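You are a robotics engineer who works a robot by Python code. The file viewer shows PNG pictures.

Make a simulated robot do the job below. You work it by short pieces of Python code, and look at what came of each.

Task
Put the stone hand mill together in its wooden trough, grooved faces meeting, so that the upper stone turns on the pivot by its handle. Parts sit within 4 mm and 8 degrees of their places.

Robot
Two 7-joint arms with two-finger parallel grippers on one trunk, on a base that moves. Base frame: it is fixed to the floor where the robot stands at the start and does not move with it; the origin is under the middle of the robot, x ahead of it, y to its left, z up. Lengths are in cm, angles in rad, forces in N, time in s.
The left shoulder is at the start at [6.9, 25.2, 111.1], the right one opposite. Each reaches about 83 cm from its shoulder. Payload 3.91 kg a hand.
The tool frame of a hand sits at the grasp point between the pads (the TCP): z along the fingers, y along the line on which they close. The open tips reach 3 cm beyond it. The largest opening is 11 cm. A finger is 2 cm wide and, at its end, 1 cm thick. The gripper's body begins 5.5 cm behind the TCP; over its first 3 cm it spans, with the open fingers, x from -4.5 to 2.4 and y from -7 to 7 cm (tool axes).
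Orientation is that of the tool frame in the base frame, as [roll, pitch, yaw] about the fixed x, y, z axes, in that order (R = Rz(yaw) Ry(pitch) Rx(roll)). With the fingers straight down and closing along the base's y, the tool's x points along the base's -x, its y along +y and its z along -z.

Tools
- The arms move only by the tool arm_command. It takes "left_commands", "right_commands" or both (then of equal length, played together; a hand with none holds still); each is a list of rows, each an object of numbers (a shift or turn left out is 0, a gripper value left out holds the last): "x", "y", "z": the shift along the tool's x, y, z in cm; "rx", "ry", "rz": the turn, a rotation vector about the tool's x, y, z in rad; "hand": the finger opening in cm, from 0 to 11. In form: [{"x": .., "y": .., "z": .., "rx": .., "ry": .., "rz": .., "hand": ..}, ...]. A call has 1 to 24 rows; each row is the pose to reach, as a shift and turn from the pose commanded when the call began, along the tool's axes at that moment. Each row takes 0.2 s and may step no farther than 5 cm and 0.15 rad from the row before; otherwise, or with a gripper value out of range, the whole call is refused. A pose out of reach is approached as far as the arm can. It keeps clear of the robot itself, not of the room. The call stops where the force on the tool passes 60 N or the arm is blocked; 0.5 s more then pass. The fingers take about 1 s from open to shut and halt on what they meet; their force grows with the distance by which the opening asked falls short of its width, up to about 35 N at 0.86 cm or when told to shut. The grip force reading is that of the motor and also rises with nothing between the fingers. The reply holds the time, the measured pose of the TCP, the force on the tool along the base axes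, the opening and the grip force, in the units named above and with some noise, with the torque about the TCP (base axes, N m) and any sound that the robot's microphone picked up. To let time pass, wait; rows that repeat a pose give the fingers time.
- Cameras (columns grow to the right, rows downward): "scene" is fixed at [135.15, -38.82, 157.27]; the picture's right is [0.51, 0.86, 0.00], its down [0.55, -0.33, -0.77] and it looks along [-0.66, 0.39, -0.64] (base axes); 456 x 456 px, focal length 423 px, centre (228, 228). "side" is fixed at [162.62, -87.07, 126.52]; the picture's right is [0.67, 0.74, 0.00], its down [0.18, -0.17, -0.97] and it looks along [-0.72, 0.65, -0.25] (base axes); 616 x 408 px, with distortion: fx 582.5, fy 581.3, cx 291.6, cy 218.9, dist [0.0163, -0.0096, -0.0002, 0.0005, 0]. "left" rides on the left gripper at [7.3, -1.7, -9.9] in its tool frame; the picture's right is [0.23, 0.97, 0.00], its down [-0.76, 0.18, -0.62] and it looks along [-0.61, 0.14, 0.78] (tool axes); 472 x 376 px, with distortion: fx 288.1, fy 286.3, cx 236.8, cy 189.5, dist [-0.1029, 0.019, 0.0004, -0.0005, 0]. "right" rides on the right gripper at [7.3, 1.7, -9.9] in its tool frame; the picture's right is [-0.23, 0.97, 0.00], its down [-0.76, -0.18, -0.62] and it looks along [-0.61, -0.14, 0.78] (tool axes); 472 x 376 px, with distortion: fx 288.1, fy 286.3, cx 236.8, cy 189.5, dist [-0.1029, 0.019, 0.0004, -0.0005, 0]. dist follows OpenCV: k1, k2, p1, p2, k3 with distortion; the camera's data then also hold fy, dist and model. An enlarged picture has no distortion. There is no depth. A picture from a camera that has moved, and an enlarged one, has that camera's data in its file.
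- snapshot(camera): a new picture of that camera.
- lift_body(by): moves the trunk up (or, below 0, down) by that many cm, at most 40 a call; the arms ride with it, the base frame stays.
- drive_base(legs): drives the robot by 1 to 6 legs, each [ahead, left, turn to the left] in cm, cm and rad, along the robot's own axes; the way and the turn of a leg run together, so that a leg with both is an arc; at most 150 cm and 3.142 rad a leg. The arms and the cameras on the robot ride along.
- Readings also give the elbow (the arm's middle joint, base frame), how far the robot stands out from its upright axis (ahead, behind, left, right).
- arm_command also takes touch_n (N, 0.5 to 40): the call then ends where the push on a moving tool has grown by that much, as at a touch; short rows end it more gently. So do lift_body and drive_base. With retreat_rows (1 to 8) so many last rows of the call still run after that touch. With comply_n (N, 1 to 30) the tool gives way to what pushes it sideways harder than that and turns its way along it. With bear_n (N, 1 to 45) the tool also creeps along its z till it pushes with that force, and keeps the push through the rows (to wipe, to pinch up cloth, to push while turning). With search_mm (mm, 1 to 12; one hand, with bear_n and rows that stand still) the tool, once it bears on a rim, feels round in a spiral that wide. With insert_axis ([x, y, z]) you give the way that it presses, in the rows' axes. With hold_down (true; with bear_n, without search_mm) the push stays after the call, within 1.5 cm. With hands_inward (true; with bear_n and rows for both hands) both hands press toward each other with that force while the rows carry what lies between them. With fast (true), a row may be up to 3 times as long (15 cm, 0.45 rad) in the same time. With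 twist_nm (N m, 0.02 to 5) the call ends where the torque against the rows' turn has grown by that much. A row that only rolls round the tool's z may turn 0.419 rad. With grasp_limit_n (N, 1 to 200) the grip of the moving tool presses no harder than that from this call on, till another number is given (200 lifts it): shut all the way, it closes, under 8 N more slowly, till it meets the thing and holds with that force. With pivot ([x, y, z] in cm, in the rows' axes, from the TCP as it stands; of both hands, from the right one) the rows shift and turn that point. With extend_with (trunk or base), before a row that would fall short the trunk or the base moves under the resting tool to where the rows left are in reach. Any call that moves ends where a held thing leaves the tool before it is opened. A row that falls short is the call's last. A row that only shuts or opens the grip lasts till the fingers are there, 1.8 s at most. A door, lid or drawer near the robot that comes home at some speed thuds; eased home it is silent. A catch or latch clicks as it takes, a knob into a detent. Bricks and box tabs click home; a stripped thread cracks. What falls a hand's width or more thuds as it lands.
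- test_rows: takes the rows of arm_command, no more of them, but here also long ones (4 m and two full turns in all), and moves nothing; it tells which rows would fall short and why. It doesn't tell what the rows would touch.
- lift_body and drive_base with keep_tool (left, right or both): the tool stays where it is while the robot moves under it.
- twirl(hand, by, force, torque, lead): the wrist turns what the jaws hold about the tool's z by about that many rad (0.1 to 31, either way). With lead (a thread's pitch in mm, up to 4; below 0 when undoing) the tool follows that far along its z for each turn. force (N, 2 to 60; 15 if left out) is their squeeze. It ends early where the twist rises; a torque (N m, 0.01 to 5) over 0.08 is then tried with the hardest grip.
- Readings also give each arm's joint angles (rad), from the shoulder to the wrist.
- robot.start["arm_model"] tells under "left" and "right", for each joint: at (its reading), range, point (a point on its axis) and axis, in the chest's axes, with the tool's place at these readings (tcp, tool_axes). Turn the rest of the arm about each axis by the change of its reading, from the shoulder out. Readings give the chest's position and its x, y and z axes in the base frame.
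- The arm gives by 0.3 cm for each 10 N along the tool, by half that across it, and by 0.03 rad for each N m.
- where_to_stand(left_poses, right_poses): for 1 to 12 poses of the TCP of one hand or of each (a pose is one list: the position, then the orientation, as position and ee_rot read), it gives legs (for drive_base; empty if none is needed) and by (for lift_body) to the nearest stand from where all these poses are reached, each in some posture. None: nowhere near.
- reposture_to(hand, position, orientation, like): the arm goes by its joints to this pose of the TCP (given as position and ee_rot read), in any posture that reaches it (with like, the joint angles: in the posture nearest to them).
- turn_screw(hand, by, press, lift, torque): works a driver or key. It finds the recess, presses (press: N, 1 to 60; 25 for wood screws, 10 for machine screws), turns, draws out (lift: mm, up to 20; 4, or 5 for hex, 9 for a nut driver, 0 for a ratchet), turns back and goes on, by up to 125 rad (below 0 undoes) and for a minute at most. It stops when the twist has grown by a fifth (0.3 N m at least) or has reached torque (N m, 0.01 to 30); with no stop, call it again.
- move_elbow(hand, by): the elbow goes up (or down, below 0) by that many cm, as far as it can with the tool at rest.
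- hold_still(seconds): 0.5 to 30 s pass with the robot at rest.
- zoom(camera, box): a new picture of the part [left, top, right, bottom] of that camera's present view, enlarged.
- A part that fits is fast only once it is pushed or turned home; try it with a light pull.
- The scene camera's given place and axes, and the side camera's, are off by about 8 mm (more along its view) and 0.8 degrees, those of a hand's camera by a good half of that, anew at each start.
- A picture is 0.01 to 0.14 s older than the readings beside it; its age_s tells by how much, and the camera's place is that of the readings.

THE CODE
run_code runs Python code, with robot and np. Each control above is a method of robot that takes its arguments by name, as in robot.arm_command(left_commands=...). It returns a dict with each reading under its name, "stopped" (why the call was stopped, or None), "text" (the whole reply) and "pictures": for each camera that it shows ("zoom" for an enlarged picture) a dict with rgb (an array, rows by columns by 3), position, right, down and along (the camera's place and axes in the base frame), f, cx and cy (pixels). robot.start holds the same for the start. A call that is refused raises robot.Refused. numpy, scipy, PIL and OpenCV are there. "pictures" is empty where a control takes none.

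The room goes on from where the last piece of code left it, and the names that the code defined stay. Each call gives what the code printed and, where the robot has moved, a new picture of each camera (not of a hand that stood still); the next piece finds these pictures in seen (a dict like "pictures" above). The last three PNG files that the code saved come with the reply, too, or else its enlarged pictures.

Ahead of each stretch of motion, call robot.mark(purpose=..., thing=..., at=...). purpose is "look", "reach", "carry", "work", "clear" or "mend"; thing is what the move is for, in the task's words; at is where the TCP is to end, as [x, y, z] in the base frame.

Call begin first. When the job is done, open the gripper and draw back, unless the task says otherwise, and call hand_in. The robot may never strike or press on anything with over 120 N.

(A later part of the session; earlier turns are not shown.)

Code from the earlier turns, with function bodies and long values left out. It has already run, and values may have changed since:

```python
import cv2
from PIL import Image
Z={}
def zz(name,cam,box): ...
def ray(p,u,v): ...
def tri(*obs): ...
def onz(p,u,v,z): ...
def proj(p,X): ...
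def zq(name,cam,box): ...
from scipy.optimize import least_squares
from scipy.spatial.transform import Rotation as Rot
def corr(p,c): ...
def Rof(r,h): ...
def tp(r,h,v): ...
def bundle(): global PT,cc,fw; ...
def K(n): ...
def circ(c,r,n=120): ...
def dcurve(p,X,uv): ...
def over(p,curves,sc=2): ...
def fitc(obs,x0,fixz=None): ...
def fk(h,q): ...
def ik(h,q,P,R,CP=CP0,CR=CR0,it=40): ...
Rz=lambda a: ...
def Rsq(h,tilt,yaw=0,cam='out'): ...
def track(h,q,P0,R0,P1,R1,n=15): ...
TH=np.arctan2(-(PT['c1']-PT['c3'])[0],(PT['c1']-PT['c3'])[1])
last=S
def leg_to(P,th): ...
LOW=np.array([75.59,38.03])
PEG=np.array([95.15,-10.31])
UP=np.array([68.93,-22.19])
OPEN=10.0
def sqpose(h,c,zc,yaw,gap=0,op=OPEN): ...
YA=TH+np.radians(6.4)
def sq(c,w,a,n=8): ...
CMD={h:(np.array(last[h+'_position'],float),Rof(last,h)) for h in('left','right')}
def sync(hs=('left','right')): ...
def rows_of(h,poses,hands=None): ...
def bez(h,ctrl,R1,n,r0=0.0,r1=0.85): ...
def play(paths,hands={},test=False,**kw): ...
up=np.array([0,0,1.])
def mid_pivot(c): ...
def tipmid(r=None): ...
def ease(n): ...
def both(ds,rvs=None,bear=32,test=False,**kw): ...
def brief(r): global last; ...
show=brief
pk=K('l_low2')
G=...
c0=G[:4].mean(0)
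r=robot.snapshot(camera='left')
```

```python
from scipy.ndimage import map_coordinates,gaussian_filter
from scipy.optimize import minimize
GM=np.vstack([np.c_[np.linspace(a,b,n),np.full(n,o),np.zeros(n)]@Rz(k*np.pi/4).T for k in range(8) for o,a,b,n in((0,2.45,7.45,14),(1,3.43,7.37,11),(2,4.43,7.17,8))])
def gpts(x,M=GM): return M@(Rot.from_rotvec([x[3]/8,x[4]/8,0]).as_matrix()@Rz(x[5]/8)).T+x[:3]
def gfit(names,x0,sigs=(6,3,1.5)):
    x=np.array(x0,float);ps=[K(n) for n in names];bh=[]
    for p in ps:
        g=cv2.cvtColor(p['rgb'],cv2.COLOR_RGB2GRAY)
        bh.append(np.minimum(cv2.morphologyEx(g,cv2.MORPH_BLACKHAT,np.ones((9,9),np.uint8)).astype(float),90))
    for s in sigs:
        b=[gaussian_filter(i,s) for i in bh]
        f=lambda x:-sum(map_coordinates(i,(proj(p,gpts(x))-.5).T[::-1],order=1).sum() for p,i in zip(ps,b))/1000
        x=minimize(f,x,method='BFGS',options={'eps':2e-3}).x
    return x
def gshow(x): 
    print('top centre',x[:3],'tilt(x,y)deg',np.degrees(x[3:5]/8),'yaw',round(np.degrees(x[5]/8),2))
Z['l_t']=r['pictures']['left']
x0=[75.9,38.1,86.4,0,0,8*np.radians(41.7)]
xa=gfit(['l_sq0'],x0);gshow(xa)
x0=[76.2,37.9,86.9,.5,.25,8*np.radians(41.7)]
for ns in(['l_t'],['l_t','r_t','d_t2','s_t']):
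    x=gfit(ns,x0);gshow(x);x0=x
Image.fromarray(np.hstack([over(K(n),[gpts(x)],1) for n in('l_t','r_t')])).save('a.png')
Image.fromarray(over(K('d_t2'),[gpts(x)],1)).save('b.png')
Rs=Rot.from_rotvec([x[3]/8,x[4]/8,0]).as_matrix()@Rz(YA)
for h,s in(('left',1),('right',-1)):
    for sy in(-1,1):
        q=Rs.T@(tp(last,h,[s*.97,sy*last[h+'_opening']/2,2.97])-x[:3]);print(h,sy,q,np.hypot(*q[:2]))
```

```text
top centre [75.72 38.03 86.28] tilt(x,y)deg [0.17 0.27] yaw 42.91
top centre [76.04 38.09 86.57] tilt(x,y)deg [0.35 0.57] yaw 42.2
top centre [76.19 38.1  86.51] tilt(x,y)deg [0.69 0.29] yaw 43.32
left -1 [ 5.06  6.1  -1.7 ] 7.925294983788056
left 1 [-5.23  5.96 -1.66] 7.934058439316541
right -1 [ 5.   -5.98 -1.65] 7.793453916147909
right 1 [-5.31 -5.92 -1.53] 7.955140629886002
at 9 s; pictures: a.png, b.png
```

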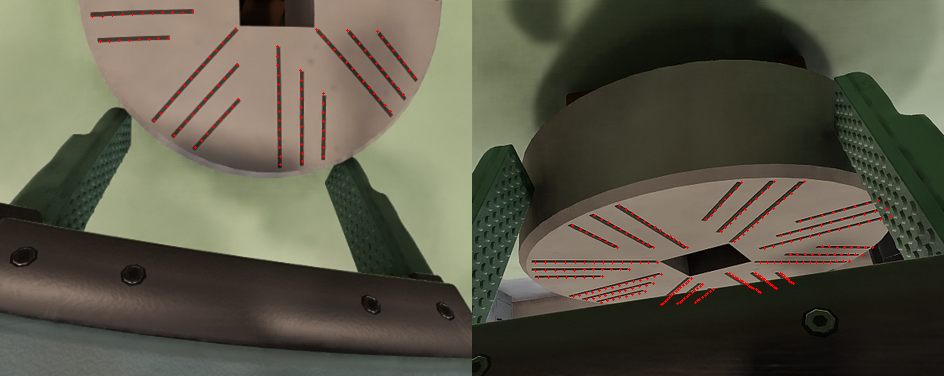

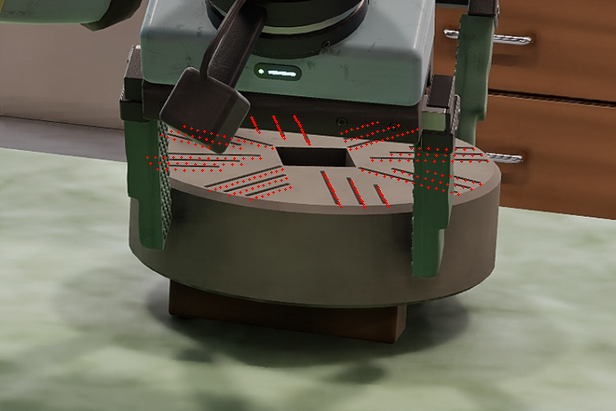

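```python
r=robot.hold_still(seconds=0.5);brief(r)
for n in('r_t','d_t2','s_t'):
    for t in(0,.3):
        x=gfit([n],[76.19,38.1,86.5+t,t,t/2,8*np.radians(42.6)],(3,1.5));print(n,end=' ');gshow(x)
H=np.array([[-1,1,0],[1,1,0],[1,-1,0],[-1,-1,0]])*1.58
ob=[('d_t2',H,[(275,146),(347,149),(356,167),(282,165)]),('r_t',H,[(279,260),(218,277),(189,262),(256,243)]),
('d_t2',np.array([[0,-2.4,0],[0,-7.5,0],[2,-7.22,0]]),[(322,171),(339,205),(385,204)]),('l_t',H[:2],[(314,27),(239,26)])]
o=least_squares(lambda x:np.concatenate([(proj(K(n),gpts(x,M))-uv).ravel() for n,M,uv in ob]),x);gshow(o.x);print(o.fun)
```

```text
t: 9.7
left_position: [72.19, 45.34, 87.1]
left_ee_rot: [3.137, -0.472, -1.065]
left_wrist_force: [-14.1, 26.7, -3.7]
left_mean force: [-14.34, 26.64, -4.39]
left_wrist_torque: [0.78, 0.44, -0.12]
left_opening: 10.3
left_gripper_force: 12.0
left_joint angles: [1.923, 0.593, -1.536, 1.342, -1.353, 1.145, -0.784]
left_elbow: [38.35, 61.49, 106.89]
right_position: [79.9, 30.86, 87.05]
right_ee_rot: [3.13, 0.47, -1.09]
right_wrist_force: [15.1, -27.1, -11.3]
right_mean force: [14.46, -26.93, -10.83]
right_wrist_torque: [-0.81, -0.44, 0.17]
right_opening: 10.31
right_gripper_force: 11.0
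right_joint angles: [1.808, 0.206, -1.258, 0.979, 1.602, -1.365, -0.977]
right_elbow: [67.75, -2.62, 103.62]
robot x, y, heading: [20.51, 9.7, 0.38]
chest position: [25.45, 11.51, 112.22]
stopped None mid [76.05 38.1  84.87] sumF [  1.   -0.4 -15. ]
r_t top centre [76.13 38.56 86.35] tilt(x,y)deg [0.5  0.16] yaw 42.88
r_t top centre [76.13 38.56 86.35] tilt(x,y)deg [0.51 0.21] yaw 42.92
d_t2 top centre [75.7  38.72 86.4 ] tilt(x,y)deg [0.32 0.33] yaw 42.63
d_t2 top centre [74.86 39.92 86.02] tilt(x,y)deg [0.28 0.35] yaw 42.71
s_t top centre [76.01 38.17 86.54] tilt(x,y)deg [-0.34  0.33] yaw 42.41
s_t top centre [75.97 38.24 86.48] tilt(x,y)deg [-0.32  0.4 ] yaw 42.35
top centre [76.18 38.11 86.54] tilt(x,y)deg [ 0.38 -0.08] yaw 42.58
[ 1.12  2.42  0.84  0.5   1.48  1.19  2.31  2.06  4.21  2.23  2.07  0.44  1.49  0.57  4.74  1.31  1.24  1.59 -0.43 -0.3   0.81 -0.33 -1.78 -1.04
 -1.34 -1.27]
at 10 s; pictures: scene, side
```

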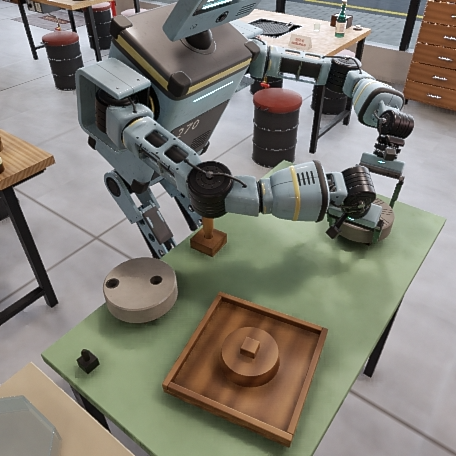

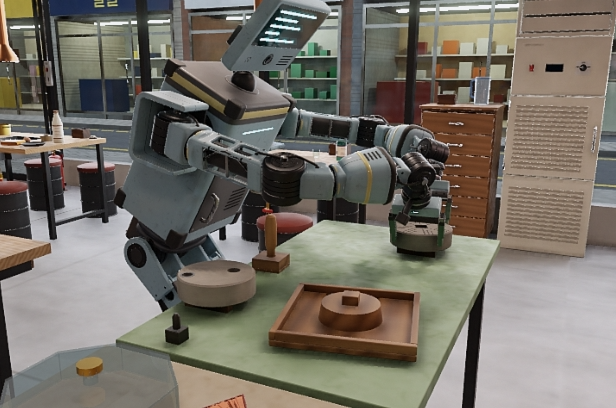

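```python
def tips_rel(x,yaw):
    Rs=Rot.from_rotvec([x[3]/8,x[4]/8,0]).as_matrix()@Rz(yaw)
    for h,s in(('left',1),('right',-1)):
        print(h,[(Rs.T@(tp(last,h,[s*.97,sy*last[h+'_opening']/2,2.97])-x[:3])).round(2).tolist() for sy in(-1,1)])
r=robot.lift_body(by=1.2);brief(r)
Z['l_t']=robot.snapshot(camera='left')['pictures']['left']
x=gfit(['l_t'],[76.04,38.09,87.2,0,0,8*np.radians(42.2)]);gshow(x);tips_rel(x,YA)
zq('d_t2','side',[368,200,472,269]);Image.fromarray(Z['d_t2']['rgb']).save('a.png')
```

```text
t: 10.6
left_position: [72.17, 45.36, 88.35]
left_ee_rot: [3.139, -0.47, -1.07]
left_wrist_force: [-14.9, 26.1, -11.0]
left_wrist_torque: [0.77, 0.46, -0.24]
left_opening: 10.29
left_gripper_force: 11.1
left_joint angles: [1.738, 0.564, -1.248, 1.332, -1.541, 1.299, -0.775]
left_elbow: [37.91, 60.08, 104.09]
right_position: [80.01, 30.84, 88.13]
right_ee_rot: [3.13, 0.473, -1.096]
right_wrist_force: [15.6, -26.2, -12.0]
right_wrist_torque: [-0.78, -0.45, 0.1]
right_opening: 10.31
right_gripper_force: 10.7
right_joint angles: [1.599, 0.084, -0.777, 0.969, 1.164, -1.602, -1.026]
right_elbow: [64.83, -0.39, 99.64]
robot x, y, heading: [20.52, 9.7, 0.38]
chest position: [25.13, 11.47, 113.26]
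stopped None mid [76.1  38.11 86.03] sumF [  0.7  -0.1 -23. ]
top centre [76.17 38.12 87.52] tilt(x,y)deg [0.18 1.95] yaw 41.62
left [[5.09, 6.08, -1.36], [-5.2, 5.99, -1.63]]
right [[5.15, -6.1, -1.38], [-5.16, -5.99, -1.57]]
at 11 s; pictures: scene, right, left, side, a.png
```

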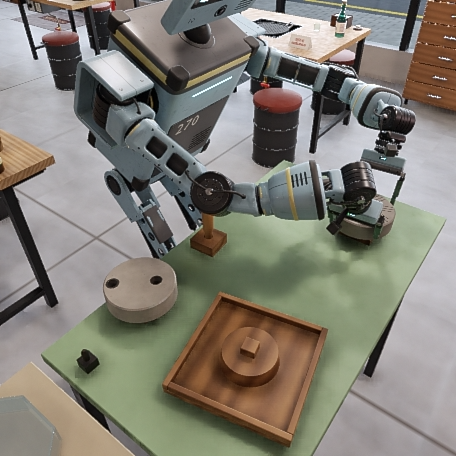

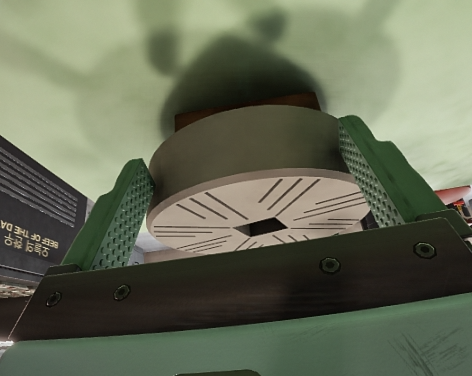

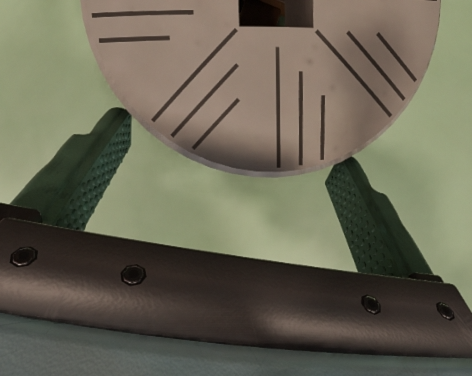

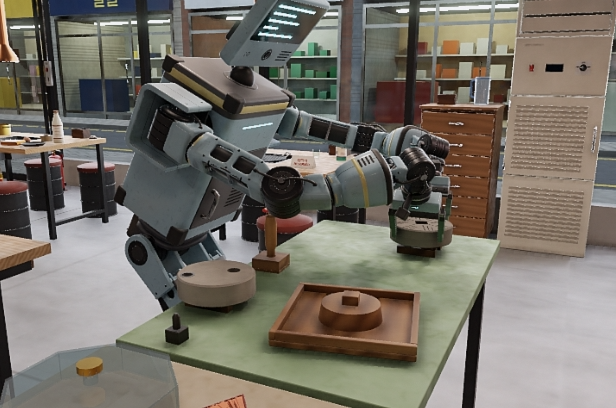

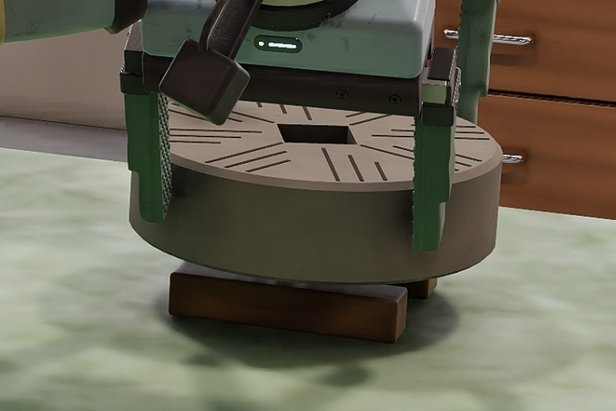

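```python
def squeeze(r=None):
    r=r or last;d=np.array(r['left_position'])-r['right_position'];d/=np.linalg.norm(d)
    return (np.array(r['left_wrist_force'])-r['right_wrist_force'])@d/2
print(squeeze())
r=both([0.5*e*up for e in ease(3)],bear=None);print('squeeze',squeeze())
if squeeze()>27 and r['left_wrist_force'][2]+r['right_wrist_force'][2]<-20:
    r=both([4.6*e*up for e in ease(7)],[np.radians(-7.6)*e*up for e in ease(7)],bear=None) if False else both([4.6*e*up for e in ease(6)],bear=None);print('squeeze',squeeze())
Z['l_t']=robot.snapshot(camera='left')['pictures']['left']
x=gfit(['l_t'],[*(tipmid()+[0,0,1.5]),0,0,8*np.radians(42)]);gshow(x);tips_rel(x,YA)
zq('d_t2','side',[220,150,480,323]);Image.fromarray(Z['d_t2']['rgb']).save('a.png')
```

```text
30.259481639128943
t: 11.6
left_position: [72.08, 45.46, 88.98]
left_ee_rot: [3.139, -0.47, -1.068]
left_wrist_force: [-15.1, 27.6, -10.2]
left_wrist_torque: [0.83, 0.46, -0.2]
left_opening: 10.29
left_gripper_force: 11.5
left_joint angles: [1.745, 0.567, -1.246, 1.34, -1.538, 1.307, -0.766]
left_elbow: [38.03, 60.53, 104.18]
right_position: [79.91, 30.86, 88.69]
right_ee_rot: [3.13, 0.473, -1.094]
right_wrist_force: [15.1, -27.6, -10.6]
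right_wrist_torque: [-0.84, -0.43, 0.1]
right_opening: 10.31
right_gripper_force: 11.2
right_joint angles: [1.606, 0.084, -0.775, 0.974, 1.166, -1.609, -1.021]
right_elbow: [65.12, -0.53, 99.63]
robot x, y, heading: [20.51, 9.7, 0.38]
chest position: [25.09, 11.47, 113.26]
stopped None mid [76.   38.17 86.63] sumF [  0.    0.  -20.8]
squeeze 31.458195305700865
t: 13.2
left_position: [72.23, 45.46, 93.41]
left_ee_rot: [3.139, -0.474, -1.066]
left_wrist_force: [-14.5, 29.1, -11.9]
left_wrist_torque: [0.84, 0.48, -0.2]
left_opening: 10.3
left_gripper_force: 11.5
left_joint angles: [1.813, 0.569, -1.22, 1.354, -1.508, 1.377, -0.728]
left_elbow: [38.11, 60.78, 106.31]
right_position: [80.06, 30.96, 93.4]
right_ee_rot: [3.13, 0.473, -1.094]
right_wrist_force: [16.2, -27.9, -11.3]
right_wrist_torque: [-0.87, -0.45, 0.17]
right_opening: 10.31
right_gripper_force: 11.2
right_joint angles: [1.672, 0.08, -0.749, 0.991, 1.189, -1.682, -0.977]
right_elbow: [66.0, -0.46, 101.92]
robot x, y, heading: [20.51, 9.7, 0.382]
chest position: [25.1, 11.47, 113.25]
stopped None mid [76.15 38.21 91.2 ] sumF [  1.7   1.2 -23.2]
squeeze 32.37065166486542
top centre [76.21 38.27 92.72] tilt(x,y)deg [-0.57  0.71] yaw 42.19
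left [[5.08, 6.07, -1.42], [-5.22, 5.95, -1.56]]
right [[5.12, -6.08, -1.51], [-5.19, -5.99, -1.56]]
at 13 s; pictures: scene, right, left, side, a.png
```

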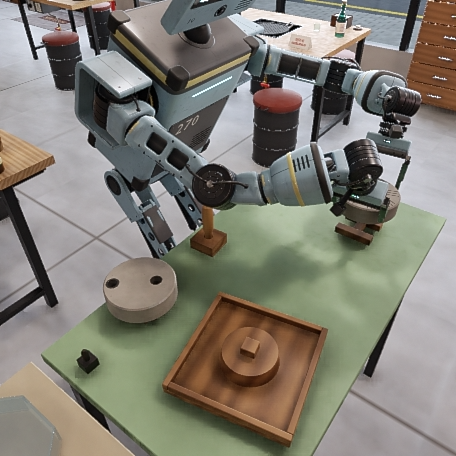

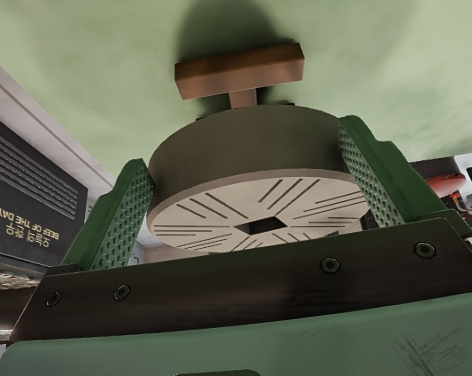

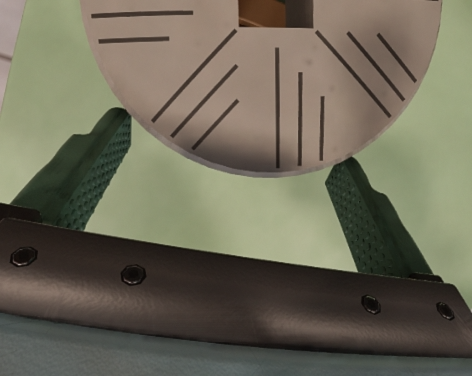

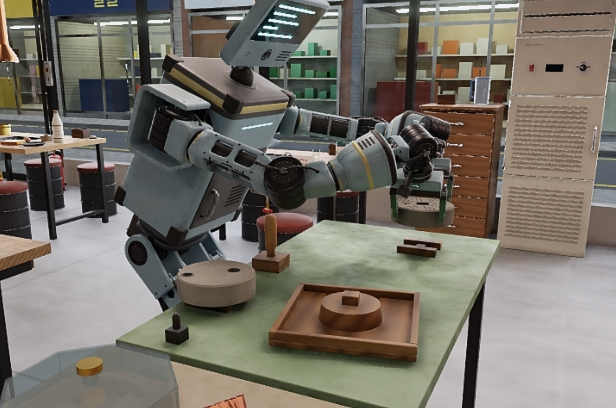

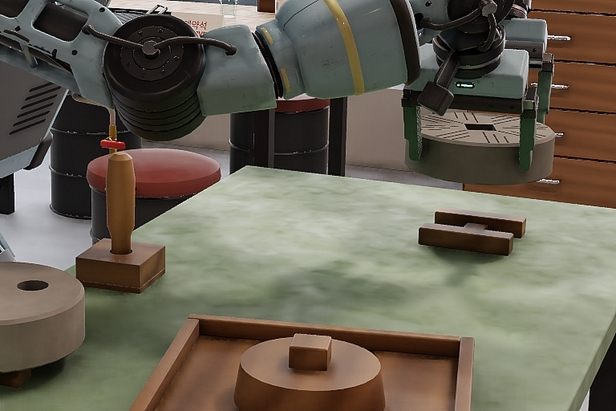

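```python
bx,by,bh=last['robot x, y, heading'];rel=Rz(-bh)[:2,:2]@(x[:2]-[bx,by]);th=bh+np.radians(34.6-42.4)
B=PEG-Rz(th)[:2,:2]@rel;lg=leg_to(B,th);print(B,th,lg)
robot.mark(purpose='carry',thing='lower stone',at=[float(v) for v in sqpose('left',PEG,87.5,YA-np.radians(7.8))[0]])
r=robot.drive_base(legs=[lg]);brief(r);print(squeeze())
dth=r['robot x, y, heading'][2]-bh
for h in('left','right'): CMD[h]=(np.array(r[h+'_position']),Rz(dth)@CMD[h][1])
YB=YA+dth
Z['l_t']=robot.snapshot(camera='left')['pictures']['left']
x=gfit(['l_t'],[*(tipmid()+[0,0,1.5]),0,0,8*np.radians(34.6)]);gshow(x);tips_rel(x,YB)
zq('d_t','side',[280,245,420,338]);zq('s_t','scene',[195,280,315,400])
Image.fromarray(Z['d_t']['rgb']).save('a.png');Image.fromarray(Z['s_t']['rgb']).save('b.png')
```

```text
[ 36.09 -31.05] 0.24586431834444236 [2.2332767819815027, -43.604100525131194, -0.13613568165555764]
t: 17.6
left_position: [92.11, -2.59, 93.43]
left_ee_rot: [3.133, -0.471, -1.207]
left_wrist_force: [-11.7, 30.3, -10.7]
left_wrist_torque: [0.93, 0.32, -0.22]
left_opening: 10.35
left_gripper_force: 12.0
left_joint angles: [1.815, 0.564, -1.22, 1.346, -1.506, 1.384, -0.731]
left_elbow: [60.8, 16.74, 106.5]
right_position: [97.8, -18.34, 93.45]
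right_ee_rot: [3.128, 0.474, -1.239]
right_wrist_force: [12.2, -30.8, -11.3]
right_wrist_torque: [-0.9, -0.35, 0.1]
right_opening: 10.31
right_gripper_force: 10.9
right_joint angles: [1.672, 0.08, -0.749, 0.993, 1.189, -1.682, -0.974]
right_elbow: [79.43, -46.91, 101.87]
robot x, y, heading: [35.52, -30.85, 0.237]
chest position: [40.74, -29.81, 113.18]
stopped None mid [ 94.96 -10.46  91.24] sumF [  0.5  -0.5 -22. ]
32.79241222309119
top centre [ 95.01 -10.36  92.58] tilt(x,y)deg [-0.07  1.37] yaw 33.71
left [[5.12, 6.14, -1.32], [-5.22, 6.0, -1.48]]
right [[5.09, -6.29, -1.23], [-5.22, -6.2, -1.34]]
at 18 s; pictures: scene, right, left, side, a.png, b.png
```

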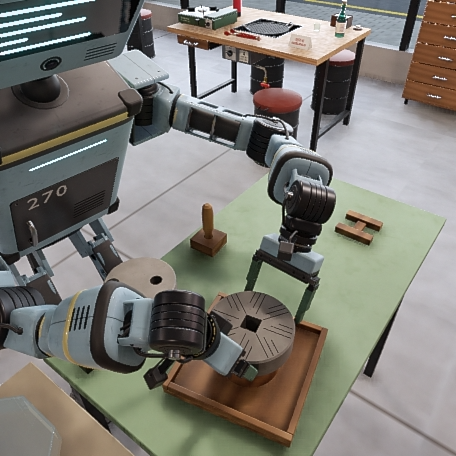

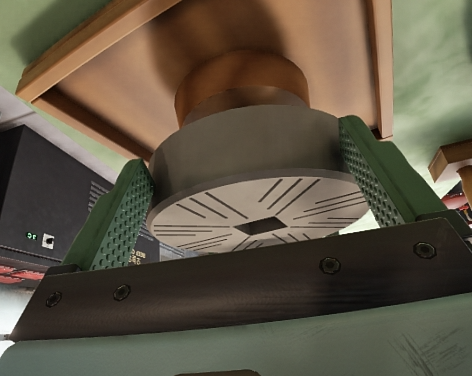

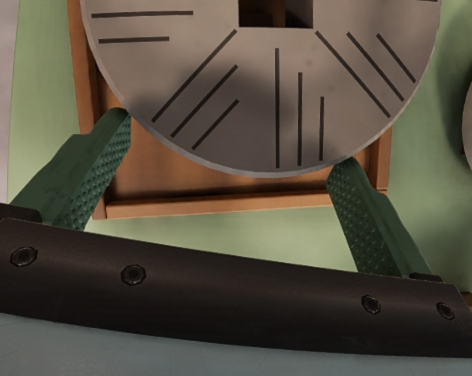

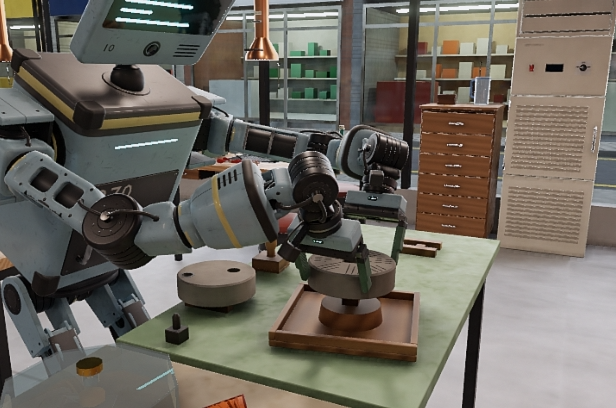

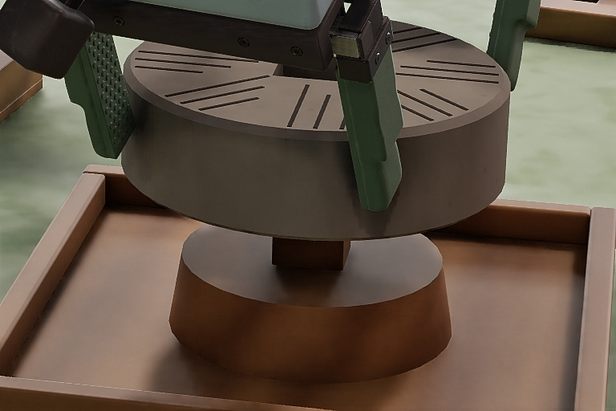

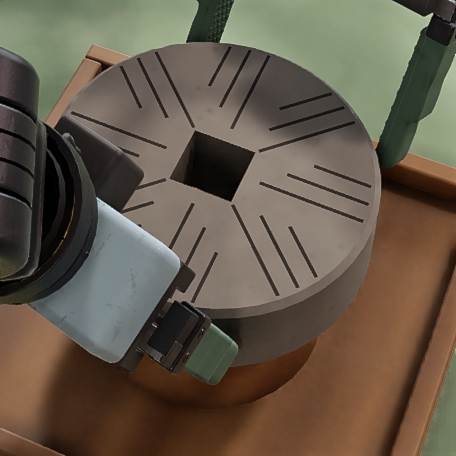

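```python
x=gfit(['s_t','d_t'],x,(3,1.5));gshow(x);print('bottom',gpts(x,np.array([[0,0,-4.6]])))
print(proj(K('s_t'),gpts(x,H)))
# refine the peg
pg=np.array([PT['peg%d'%i] for i in(1,2,3,4)]);print(pg.mean(0))
tr=np.array([PT['tr'+i] for i in 'ABCD']);print(tr.mean(0),[round(np.degrees(np.arctan2(*(tr[(i+1)%4]-tr[i])[1::-1]))%90,2) for i in range(4)])
Image.fromarray(over(K('d_t'),[gpts(x),sq([*PEG,84.4],2.9,np.radians(34.6)),circ([*PEG,84.4],5.55),gpts(x,circ([0,0,-4.3],8))])).save('a.png')
Image.fromarray(over(K('s_t'),[gpts(x)])).save('b.png')
Image.fromarray(over(K('s_tr'),[sq([*PEG,86.17],2.9,np.radians(34.6)),circ([*PEG,84.4],5.55)],4)[450:1150,600:1300]).save('c.png')
```

```text
top centre [ 95.22 -10.37  92.76] tilt(x,y)deg [-0.41  0.76] yaw 34.03
bottom [[ 95.16 -10.4   88.16]]
[[194.84 129.72]
 [255.49 152.08]
 [230.72 201.89]
 [168.65 178.22]]
[ 95.15 -10.31  86.17]
[ 95.23 -10.38  82.87] [np.float64(34.72), np.float64(34.58), np.float64(34.42), np.float64(34.47)]
at 18 s; pictures: a.png, b.png, c.png
```

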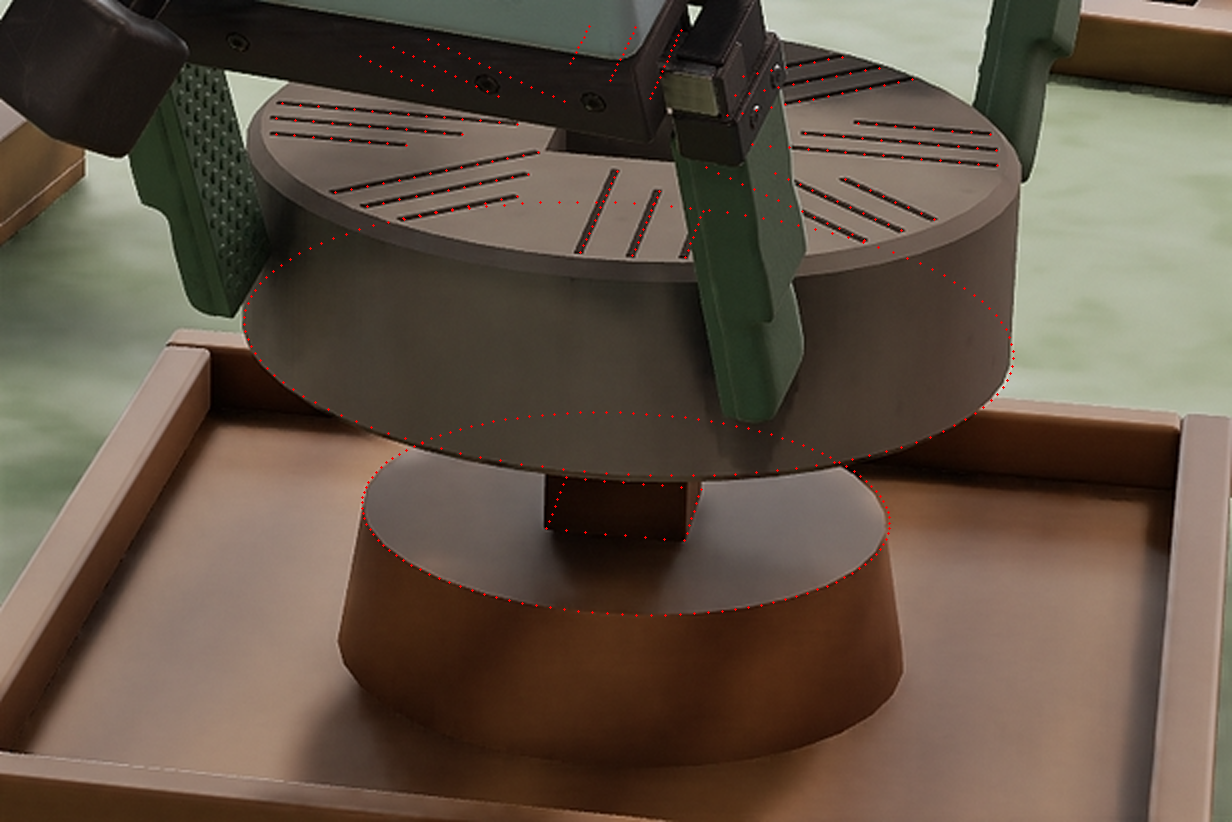

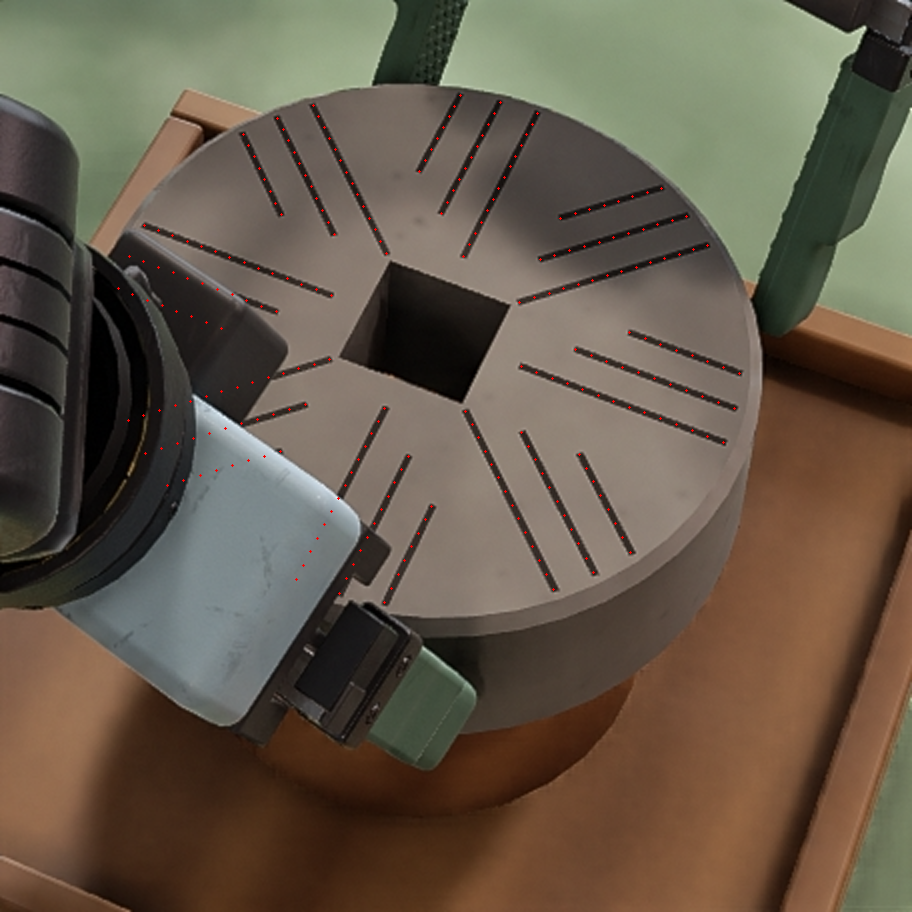

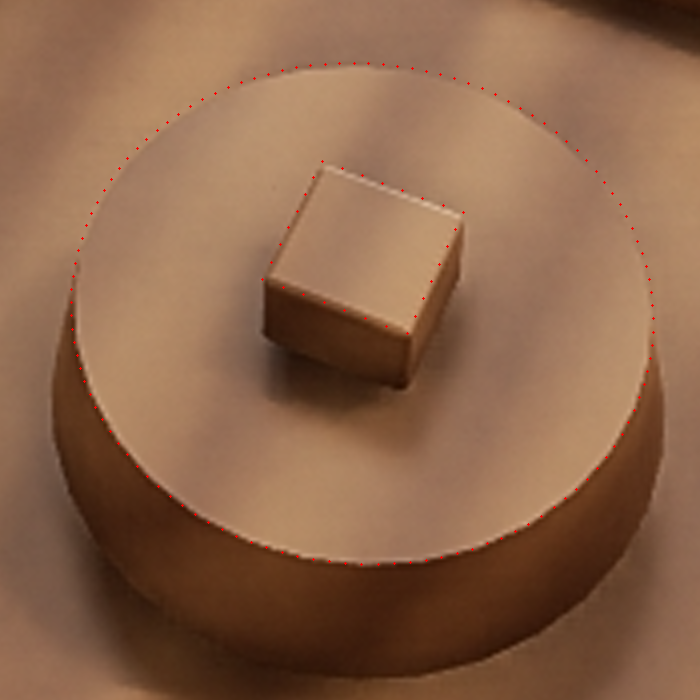

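```python
robot.mark(purpose='carry',thing='lower stone',at=[float(v) for v in np.array(last['left_position'])+[0,.07,-4]])
ds=[np.array([.03*min(1,i/3),.07*min(1,i/3),-4.1*i/10]) for i in range(1,11)]
r=both(ds,bear=None,touch_n=10);print(squeeze())
zq('d_t','side',[280,245,420,338]);zq('s_t','scene',[195,280,315,400])
x=gfit(['s_t','d_t'],[95.2,-10.35,tipmid()[2]+1.5,0,0,8*np.radians(34.2)]);gshow(x)
Image.fromarray(over(K('d_t'),[gpts(x)],1)).save('a.png');Image.fromarray(over(K('s_t'),[gpts(x)],1)).save('b.png')
```

```text
t: 19.9
left_position: [92.21, -2.75, 89.52]
left_ee_rot: [3.141, -0.473, -1.212]
left_wrist_force: [-12.9, 31.8, -5.7]
left_wrist_torque: [0.9, 0.13, -0.21]
left_opening: 10.36
left_gripper_force: 12.1
left_joint angles: [1.752, 0.565, -1.236, 1.335, -1.539, 1.319, -0.766]
left_elbow: [60.78, 16.65, 104.52]
right_position: [97.72, -18.27, 89.67]
right_ee_rot: [3.14, 0.475, -1.234]
right_wrist_force: [12.8, -30.9, -8.7]
right_wrist_torque: [-0.78, -0.52, 0.06]
right_opening: 10.37
right_gripper_force: 11.5
right_joint angles: [1.613, 0.08, -0.763, 0.979, 1.159, -1.62, -1.014]
right_elbow: [78.49, -47.11, 100.05]
robot x, y, heading: [35.53, -30.87, 0.237]
chest position: [40.72, -29.82, 113.33]
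stopped None mid [ 94.98 -10.5   87.4 ] sumF [ -0.1   0.9 -14.4]
33.827481050615916
top centre [ 95.15 -10.33  88.94] tilt(x,y)deg [-0.29  0.32] yaw 34.1
at 20 s; pictures: scene, right, left, side, a.png, b.png
```

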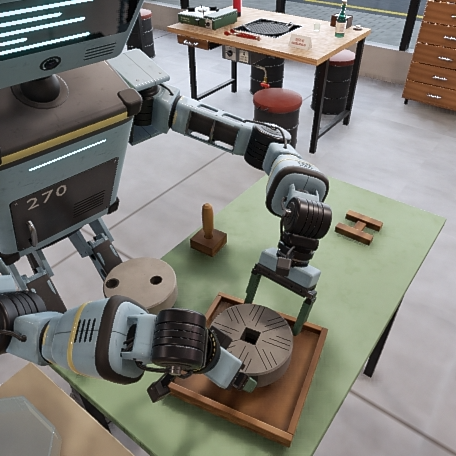

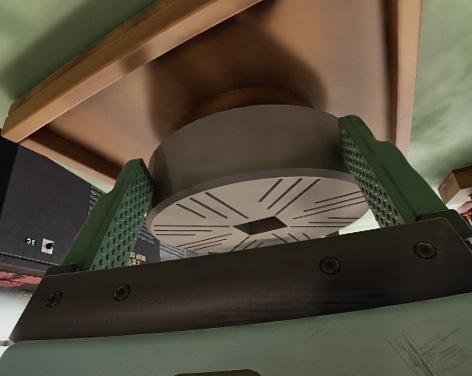

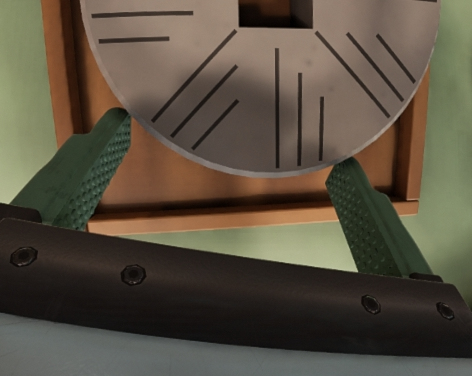

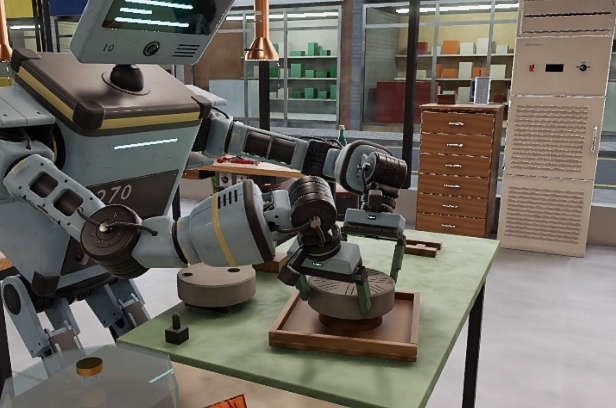

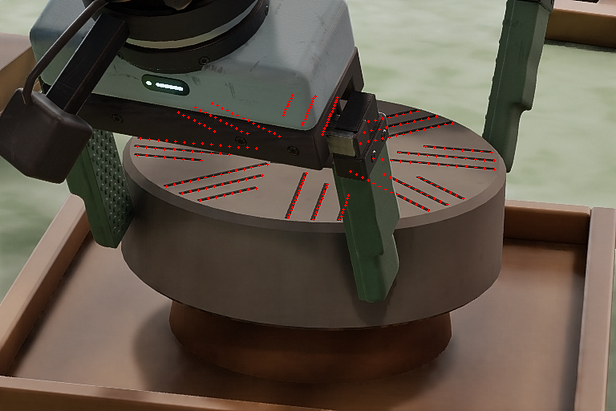

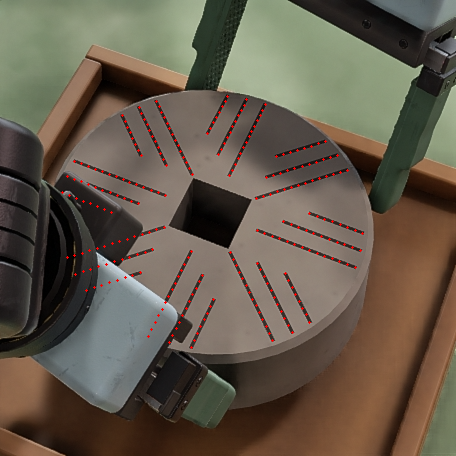

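```python
def release(yaw,out=2.6,upz=1.5,dn=0.4):
    a={}
    for h,s in(('left',1),('right',-1)):
        o=Rz(yaw)@np.array([0,s,0.]);R0=CMD[h][1]
        ds=[.2*o-dn*up,.8*o-dn*up,1.6*o-dn*.7*up,(out-.4)*o+.3*upz*up,out*o+upz*up]
        a[h+'_commands']=[dict(zip('xyz',[float(v) for v in R0.T@d])) for d in ds]
    r=robot.arm_command(**a);brief(r);sync();return r
robot.mark(purpose='clear',thing='lower stone',at=[float(v) for v in np.array(last['right_position'])+Rz(YB)@[0,-2,2]])
r=release(YB)
zq('d_t','side',[280,245,420,338]);zq('s_t','scene',[195,280,315,400])
XL=gfit(['s_t','d_t'],x,(3,1.5));gshow(XL)
def Rdown(yaw): return Rot.from_euler('xyz',[np.pi,0,yaw]).as_matrix()
def predict(paths):
    CP=np.array(last['chest position']);CR=np.array(last['chest axes']).T;out={}
    for h,ps in paths.items():
        q=last[h+'_joint angles'];L=[]
        for P,R in ps:
            q,e,pts=ik(h,q,P,R,CP,CR);a,b=pts[3],pts[5];H0=PT['htop']
            t=np.clip((H0-a)@(b-a)/((b-a)@(b-a)),0,1);L.append(np.linalg.norm(a+t*(b-a)-H0))
        print(h,'q',q,'err',round(e,3),'elbow',pts[3],'wrist',pts[5],'min forearm-handle',round(min(L),1))
PIV=np.array([79.0,-37.91]);YU=np.radians(5);YP=np.radians(21.3-90)
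PL,RL=sqpose('left',UP,83.4,YU,gap=1.5)
paths={'right':bez('right',[CMD['right'][0]+[0,-5,6],np.r_[PIV,97],np.r_[PIV,89.5]],Rdown(YP),12,0.1,0.8),
'left':bez('left',[CMD['left'][0]+[-1,3,8],PL+[4,2,14],PL+10*up],RL,12,0.1,0.9)}
hr=np.interp(np.arange(12),[2,9],[10,4.5])
predict(paths);play(paths,{'right':hr},test=True)
for a,b in zip(paths['left'],paths['right']):print(a[0],b[0])
```

```text
t: 21.3
left_position: [91.45, -1.93, 91.58]
left_ee_rot: [-3.138, -0.521, -1.224]
left_wrist_force: [0.2, -0.5, -0.3]
left_wrist_torque: [-0.02, -0.01, 0.0]
left_opening: 10.49
left_gripper_force: 0.1
left_joint angles: [1.756, 0.607, -1.203, 1.372, -1.496, 1.326, -0.782]
left_elbow: [59.55, 17.88, 104.79]
right_position: [97.87, -19.25, 91.36]
right_ee_rot: [3.139, 0.523, -1.22]
right_wrist_force: [-0.4, 0.4, -0.2]
right_wrist_torque: [-0.02, 0.03, 0.01]
right_opening: 10.01
right_gripper_force: 0.1
right_joint angles: [1.614, 0.11, -0.726, 1.014, 1.204, -1.644, -1.026]
right_elbow: [79.09, -48.24, 99.88]
robot x, y, heading: [35.52, -30.87, 0.237]
chest position: [40.69, -29.85, 113.33]
stopped in row 5 (left hand): the held thing left the tool; the commanded pose is now the measured one
stopped stopped in row 5 (left hand): the held thing left the tool; the commanded pose is now the measured one mid [ 94.66 -10.59  89.38] sumF [-0.2 -0.1 -0.5]
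top centre [ 95.13 -10.34  88.91] tilt(x,y)deg [-0.16  0.06] yaw 34.03
right q [ 1.44  0.68 -0.99  2.19  1.26 -1.96 -0.39] err 0.0 elbow [ 75.61 -66.65  97.74] wrist [ 79.   -37.91 108.49] min forearm-handle 45.0
left q [ 1.7   0.88 -1.19  2.33 -1.5   1.3  -0.33] err 0.0 elbow [ 52.37  23.53 105.3 ] wrist [ 67.22  -2.7  111.94] min forearm-handle 17.7
every row is in reach
[91.17 -1.58 92.72] [ 97.71 -20.13  92.27]
[90.22 -1.43 94.33] [ 97.   -21.58  93.37]
[88.41 -1.82 95.85] [ 95.63 -23.45  94.34]
[86.01 -2.73 96.97] [ 93.72 -25.56  95.04]
[83.29 -3.96 97.7 ] [ 91.44 -27.78  95.44]
[80.45 -5.39 98.07] [ 88.95 -30.01  95.52]
[77.62 -6.89 98.14] [ 86.41 -32.16  95.27]
[74.93 -8.36 97.95] [ 83.96 -34.13  94.67]
[72.5  -9.72 97.53] [ 81.78 -35.83  93.7 ]
[ 70.47 -10.85  96.92] [ 80.1  -37.1   92.34]
[ 68.95 -11.69  96.18] [ 79.19 -37.77  90.75]
[ 68.05 -12.16  95.49] [ 79.   -37.91  89.5 ]
at 21 s; pictures: scene, right, left, side, 076_zoom.png, 077_zoom.png
```

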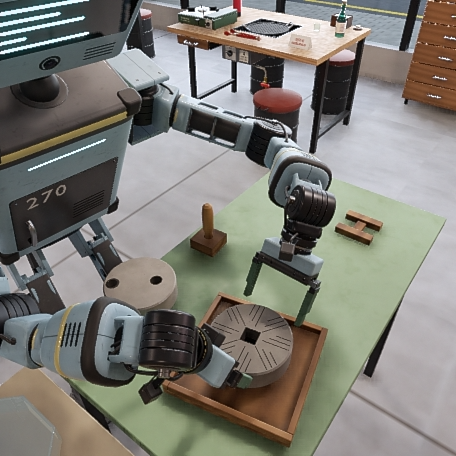

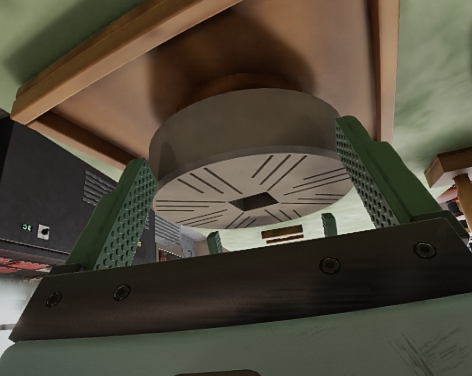

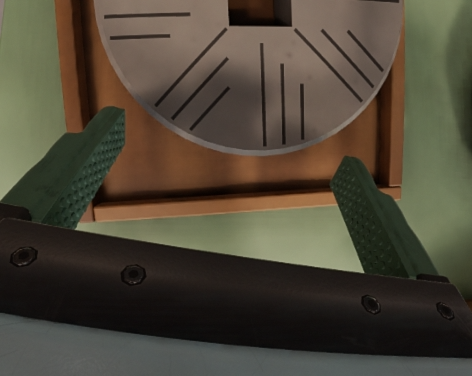

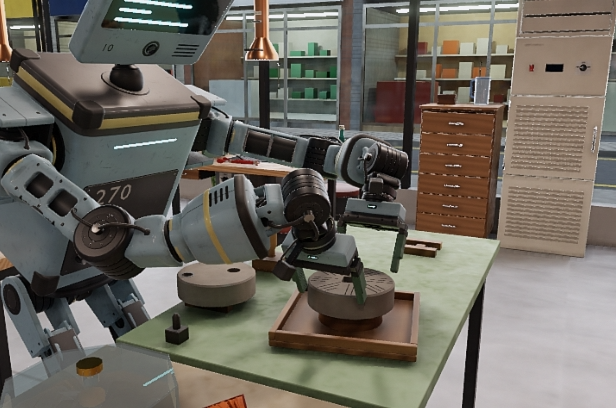

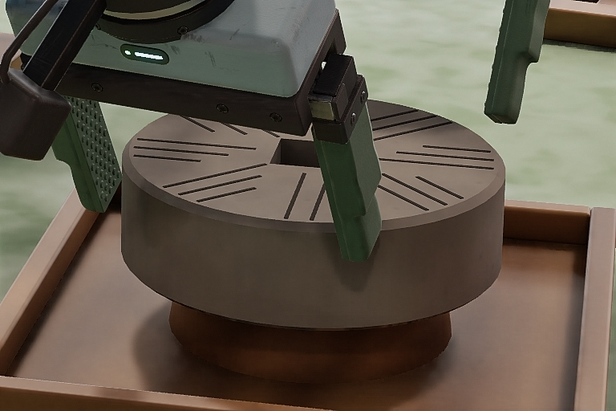

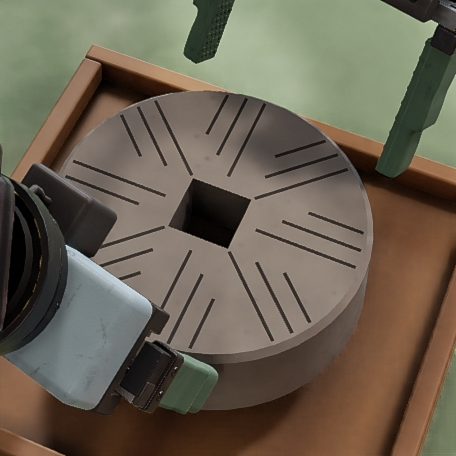

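```python
robot.mark(purpose='reach',thing='pivot',at=[*map(float,PIV),86.1])
r=play(paths,{'right':hr,'left':OPEN})
zq('d_t','side',[125,280,229,349]);zq('s_t','scene',[50,315,126,391]);zq('r_t','right',[140,20,340,180])
pm=[sq([*PIV,82.35],2.9,np.radians(21.3)),circ([*PIV,85.2],.3,12),circ([*PIV,84.5],.7,16)]
Image.fromarray(over(K('d_t'),pm,1)).save('a.png');Image.fromarray(over(K('r_t'),pm,2)).save('b.png')
```

```text
t: 24.2
left_position: [68.14, -12.02, 95.35]
left_ee_rot: [-3.14, -0.522, -1.48]
left_wrist_force: [0.1, 0.3, 0.3]
left_wrist_torque: [0.01, 0.0, 0.0]
left_opening: 10.0
left_gripper_force: 0.0
left_joint angles: [1.702, 0.878, -1.185, 2.325, -1.499, 1.307, -0.332]
left_elbow: [52.67, 23.27, 105.39]
right_position: [79.06, -37.88, 89.63]
right_ee_rot: [-3.137, -0.001, -1.197]
right_wrist_force: [0.1, -0.6, 0.4]
right_wrist_torque: [0.0, -0.02, 0.01]
right_opening: 4.51
right_gripper_force: 0.1
right_joint angles: [1.751, 0.775, -1.351, 2.194, 1.388, -1.698, -0.319]
right_elbow: [77.62, -68.6, 105.18]
robot x, y, heading: [35.53, -30.87, 0.237]
chest position: [40.67, -29.85, 113.3]
stopped None mid [ 73.54 -25.65  89.96] sumF [ 0.2 -0.3  0.7]
at 24 s; pictures: scene, right, left, side, a.png, b.png
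```

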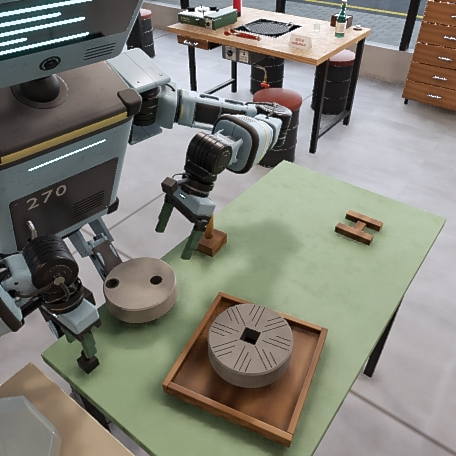

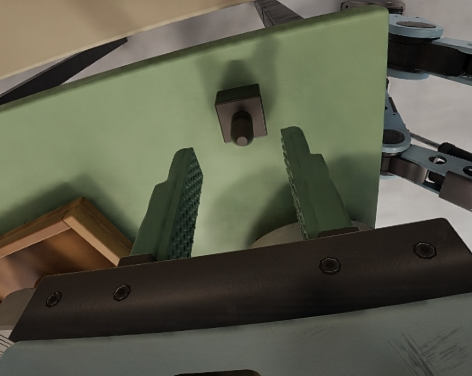

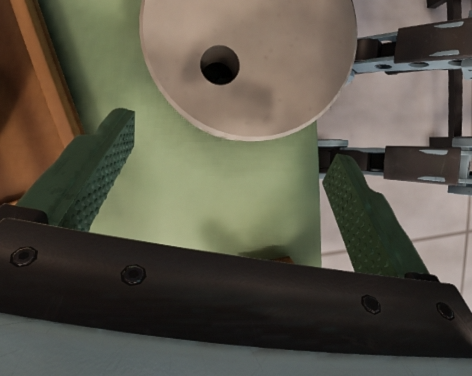

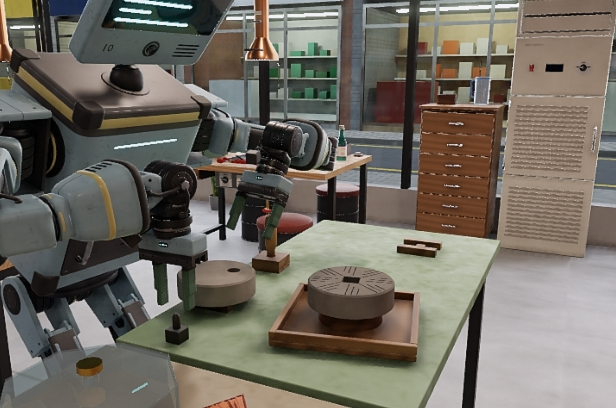

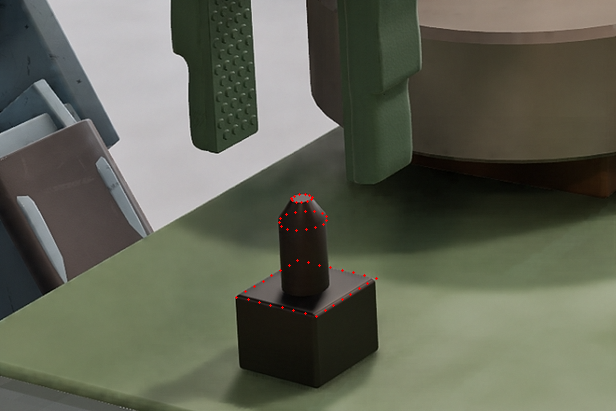

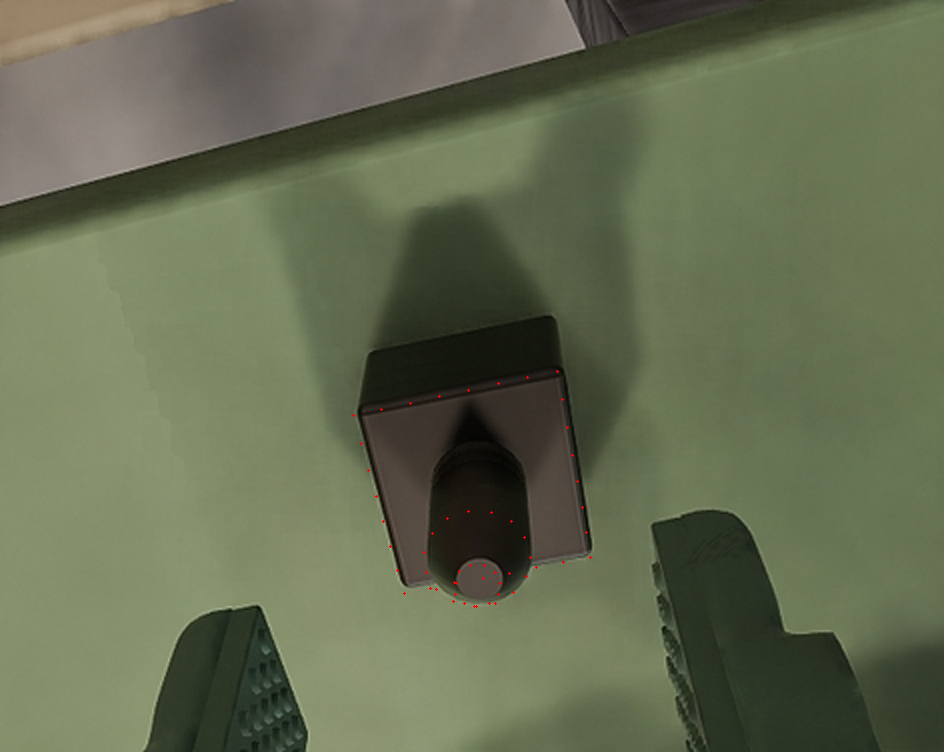

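```python
Pg=np.array([78.95,-37.95,86.0]);sync(['right'])
p=bez('right',[Pg],Rdown(YP),4)
r=play({'right':p+[p[-1]]},{'right':[4.2,3.6,3.0,2.6,0]})
print('grip',r['right_opening'],r['right_gripper_force'])
if 0.9<r['right_opening']<1.7:
    Pt=np.array([XL[0],XL[1],95.9]);YQ=np.radians(34.05-90)
    robot.mark(purpose='carry',thing='pivot',at=[float(XL[0]),float(XL[1]),92.1])
    paths={'right':bez('right',[Pg+14*up,Pt+[-3,-5,5],Pt],Rdown(YQ),13,0.1,0.85)}
    t=play(paths,test=True)
    if 'every row' in t['text']: r=play(paths)
zq('d_t','side',[298,225,402,294]);zq('s_t','scene',[213,285,289,361]);zq('r_t','right',[150,40,330,184])
for n,f in(('d_t','a'),('s_t','b'),('r_t','c')):Image.fromarray(cv2.resize(Z[n]['rgb'],None,fx=2,fy=2,interpolation=cv2.INTER_CUBIC)).save(f+'.png')
```

```text
t: 25.8
left_position: [68.16, -12.02, 95.37]
left_ee_rot: [3.141, -0.522, -1.48]
left_wrist_force: [-0.5, -0.3, 0.5]
left_wrist_torque: [0.02, -0.02, -0.01]
left_opening: 10.0
left_gripper_force: 0.0
left_joint angles: [1.702, 0.878, -1.183, 2.323, -1.497, 1.307, -0.333]
left_elbow: [52.67, 23.27, 105.39]
right_position: [78.9, -38.06, 85.82]
right_ee_rot: [3.139, 0.005, -1.198]
right_wrist_force: [0.1, 0.1, 0.2]
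right_wrist_torque: [0.01, -0.03, 0.0]
right_opening: 1.35
right_gripper_force: 34.9
right_joint angles: [1.679, 0.782, -1.391, 2.175, 1.304, -1.641, -0.344]
right_elbow: [76.8, -68.81, 103.21]
robot x, y, heading: [35.53, -30.87, 0.237]
chest position: [40.67, -29.85, 113.3]
stopped None mid [ 73.45 -25.74  88.07] sumF [-0.4 -0.2  0.7]
grip 1.35 34.9
right hand would fall short: row 13 (row 13: the arm would meet the robot's body; short by 0.7 cm and 0.0 rad; no clear posture reaches the last pose from here; it does with the base 10.0 cm ahead and 0.0 to the left; it does with the tool turned by [0.14, -0.209, 0.0] rad about the base axes; with extend_with the robot looks for a place from which the rows are in reach)
at 26 s; pictures: scene, right, side, a.png, b.png, c.png
```

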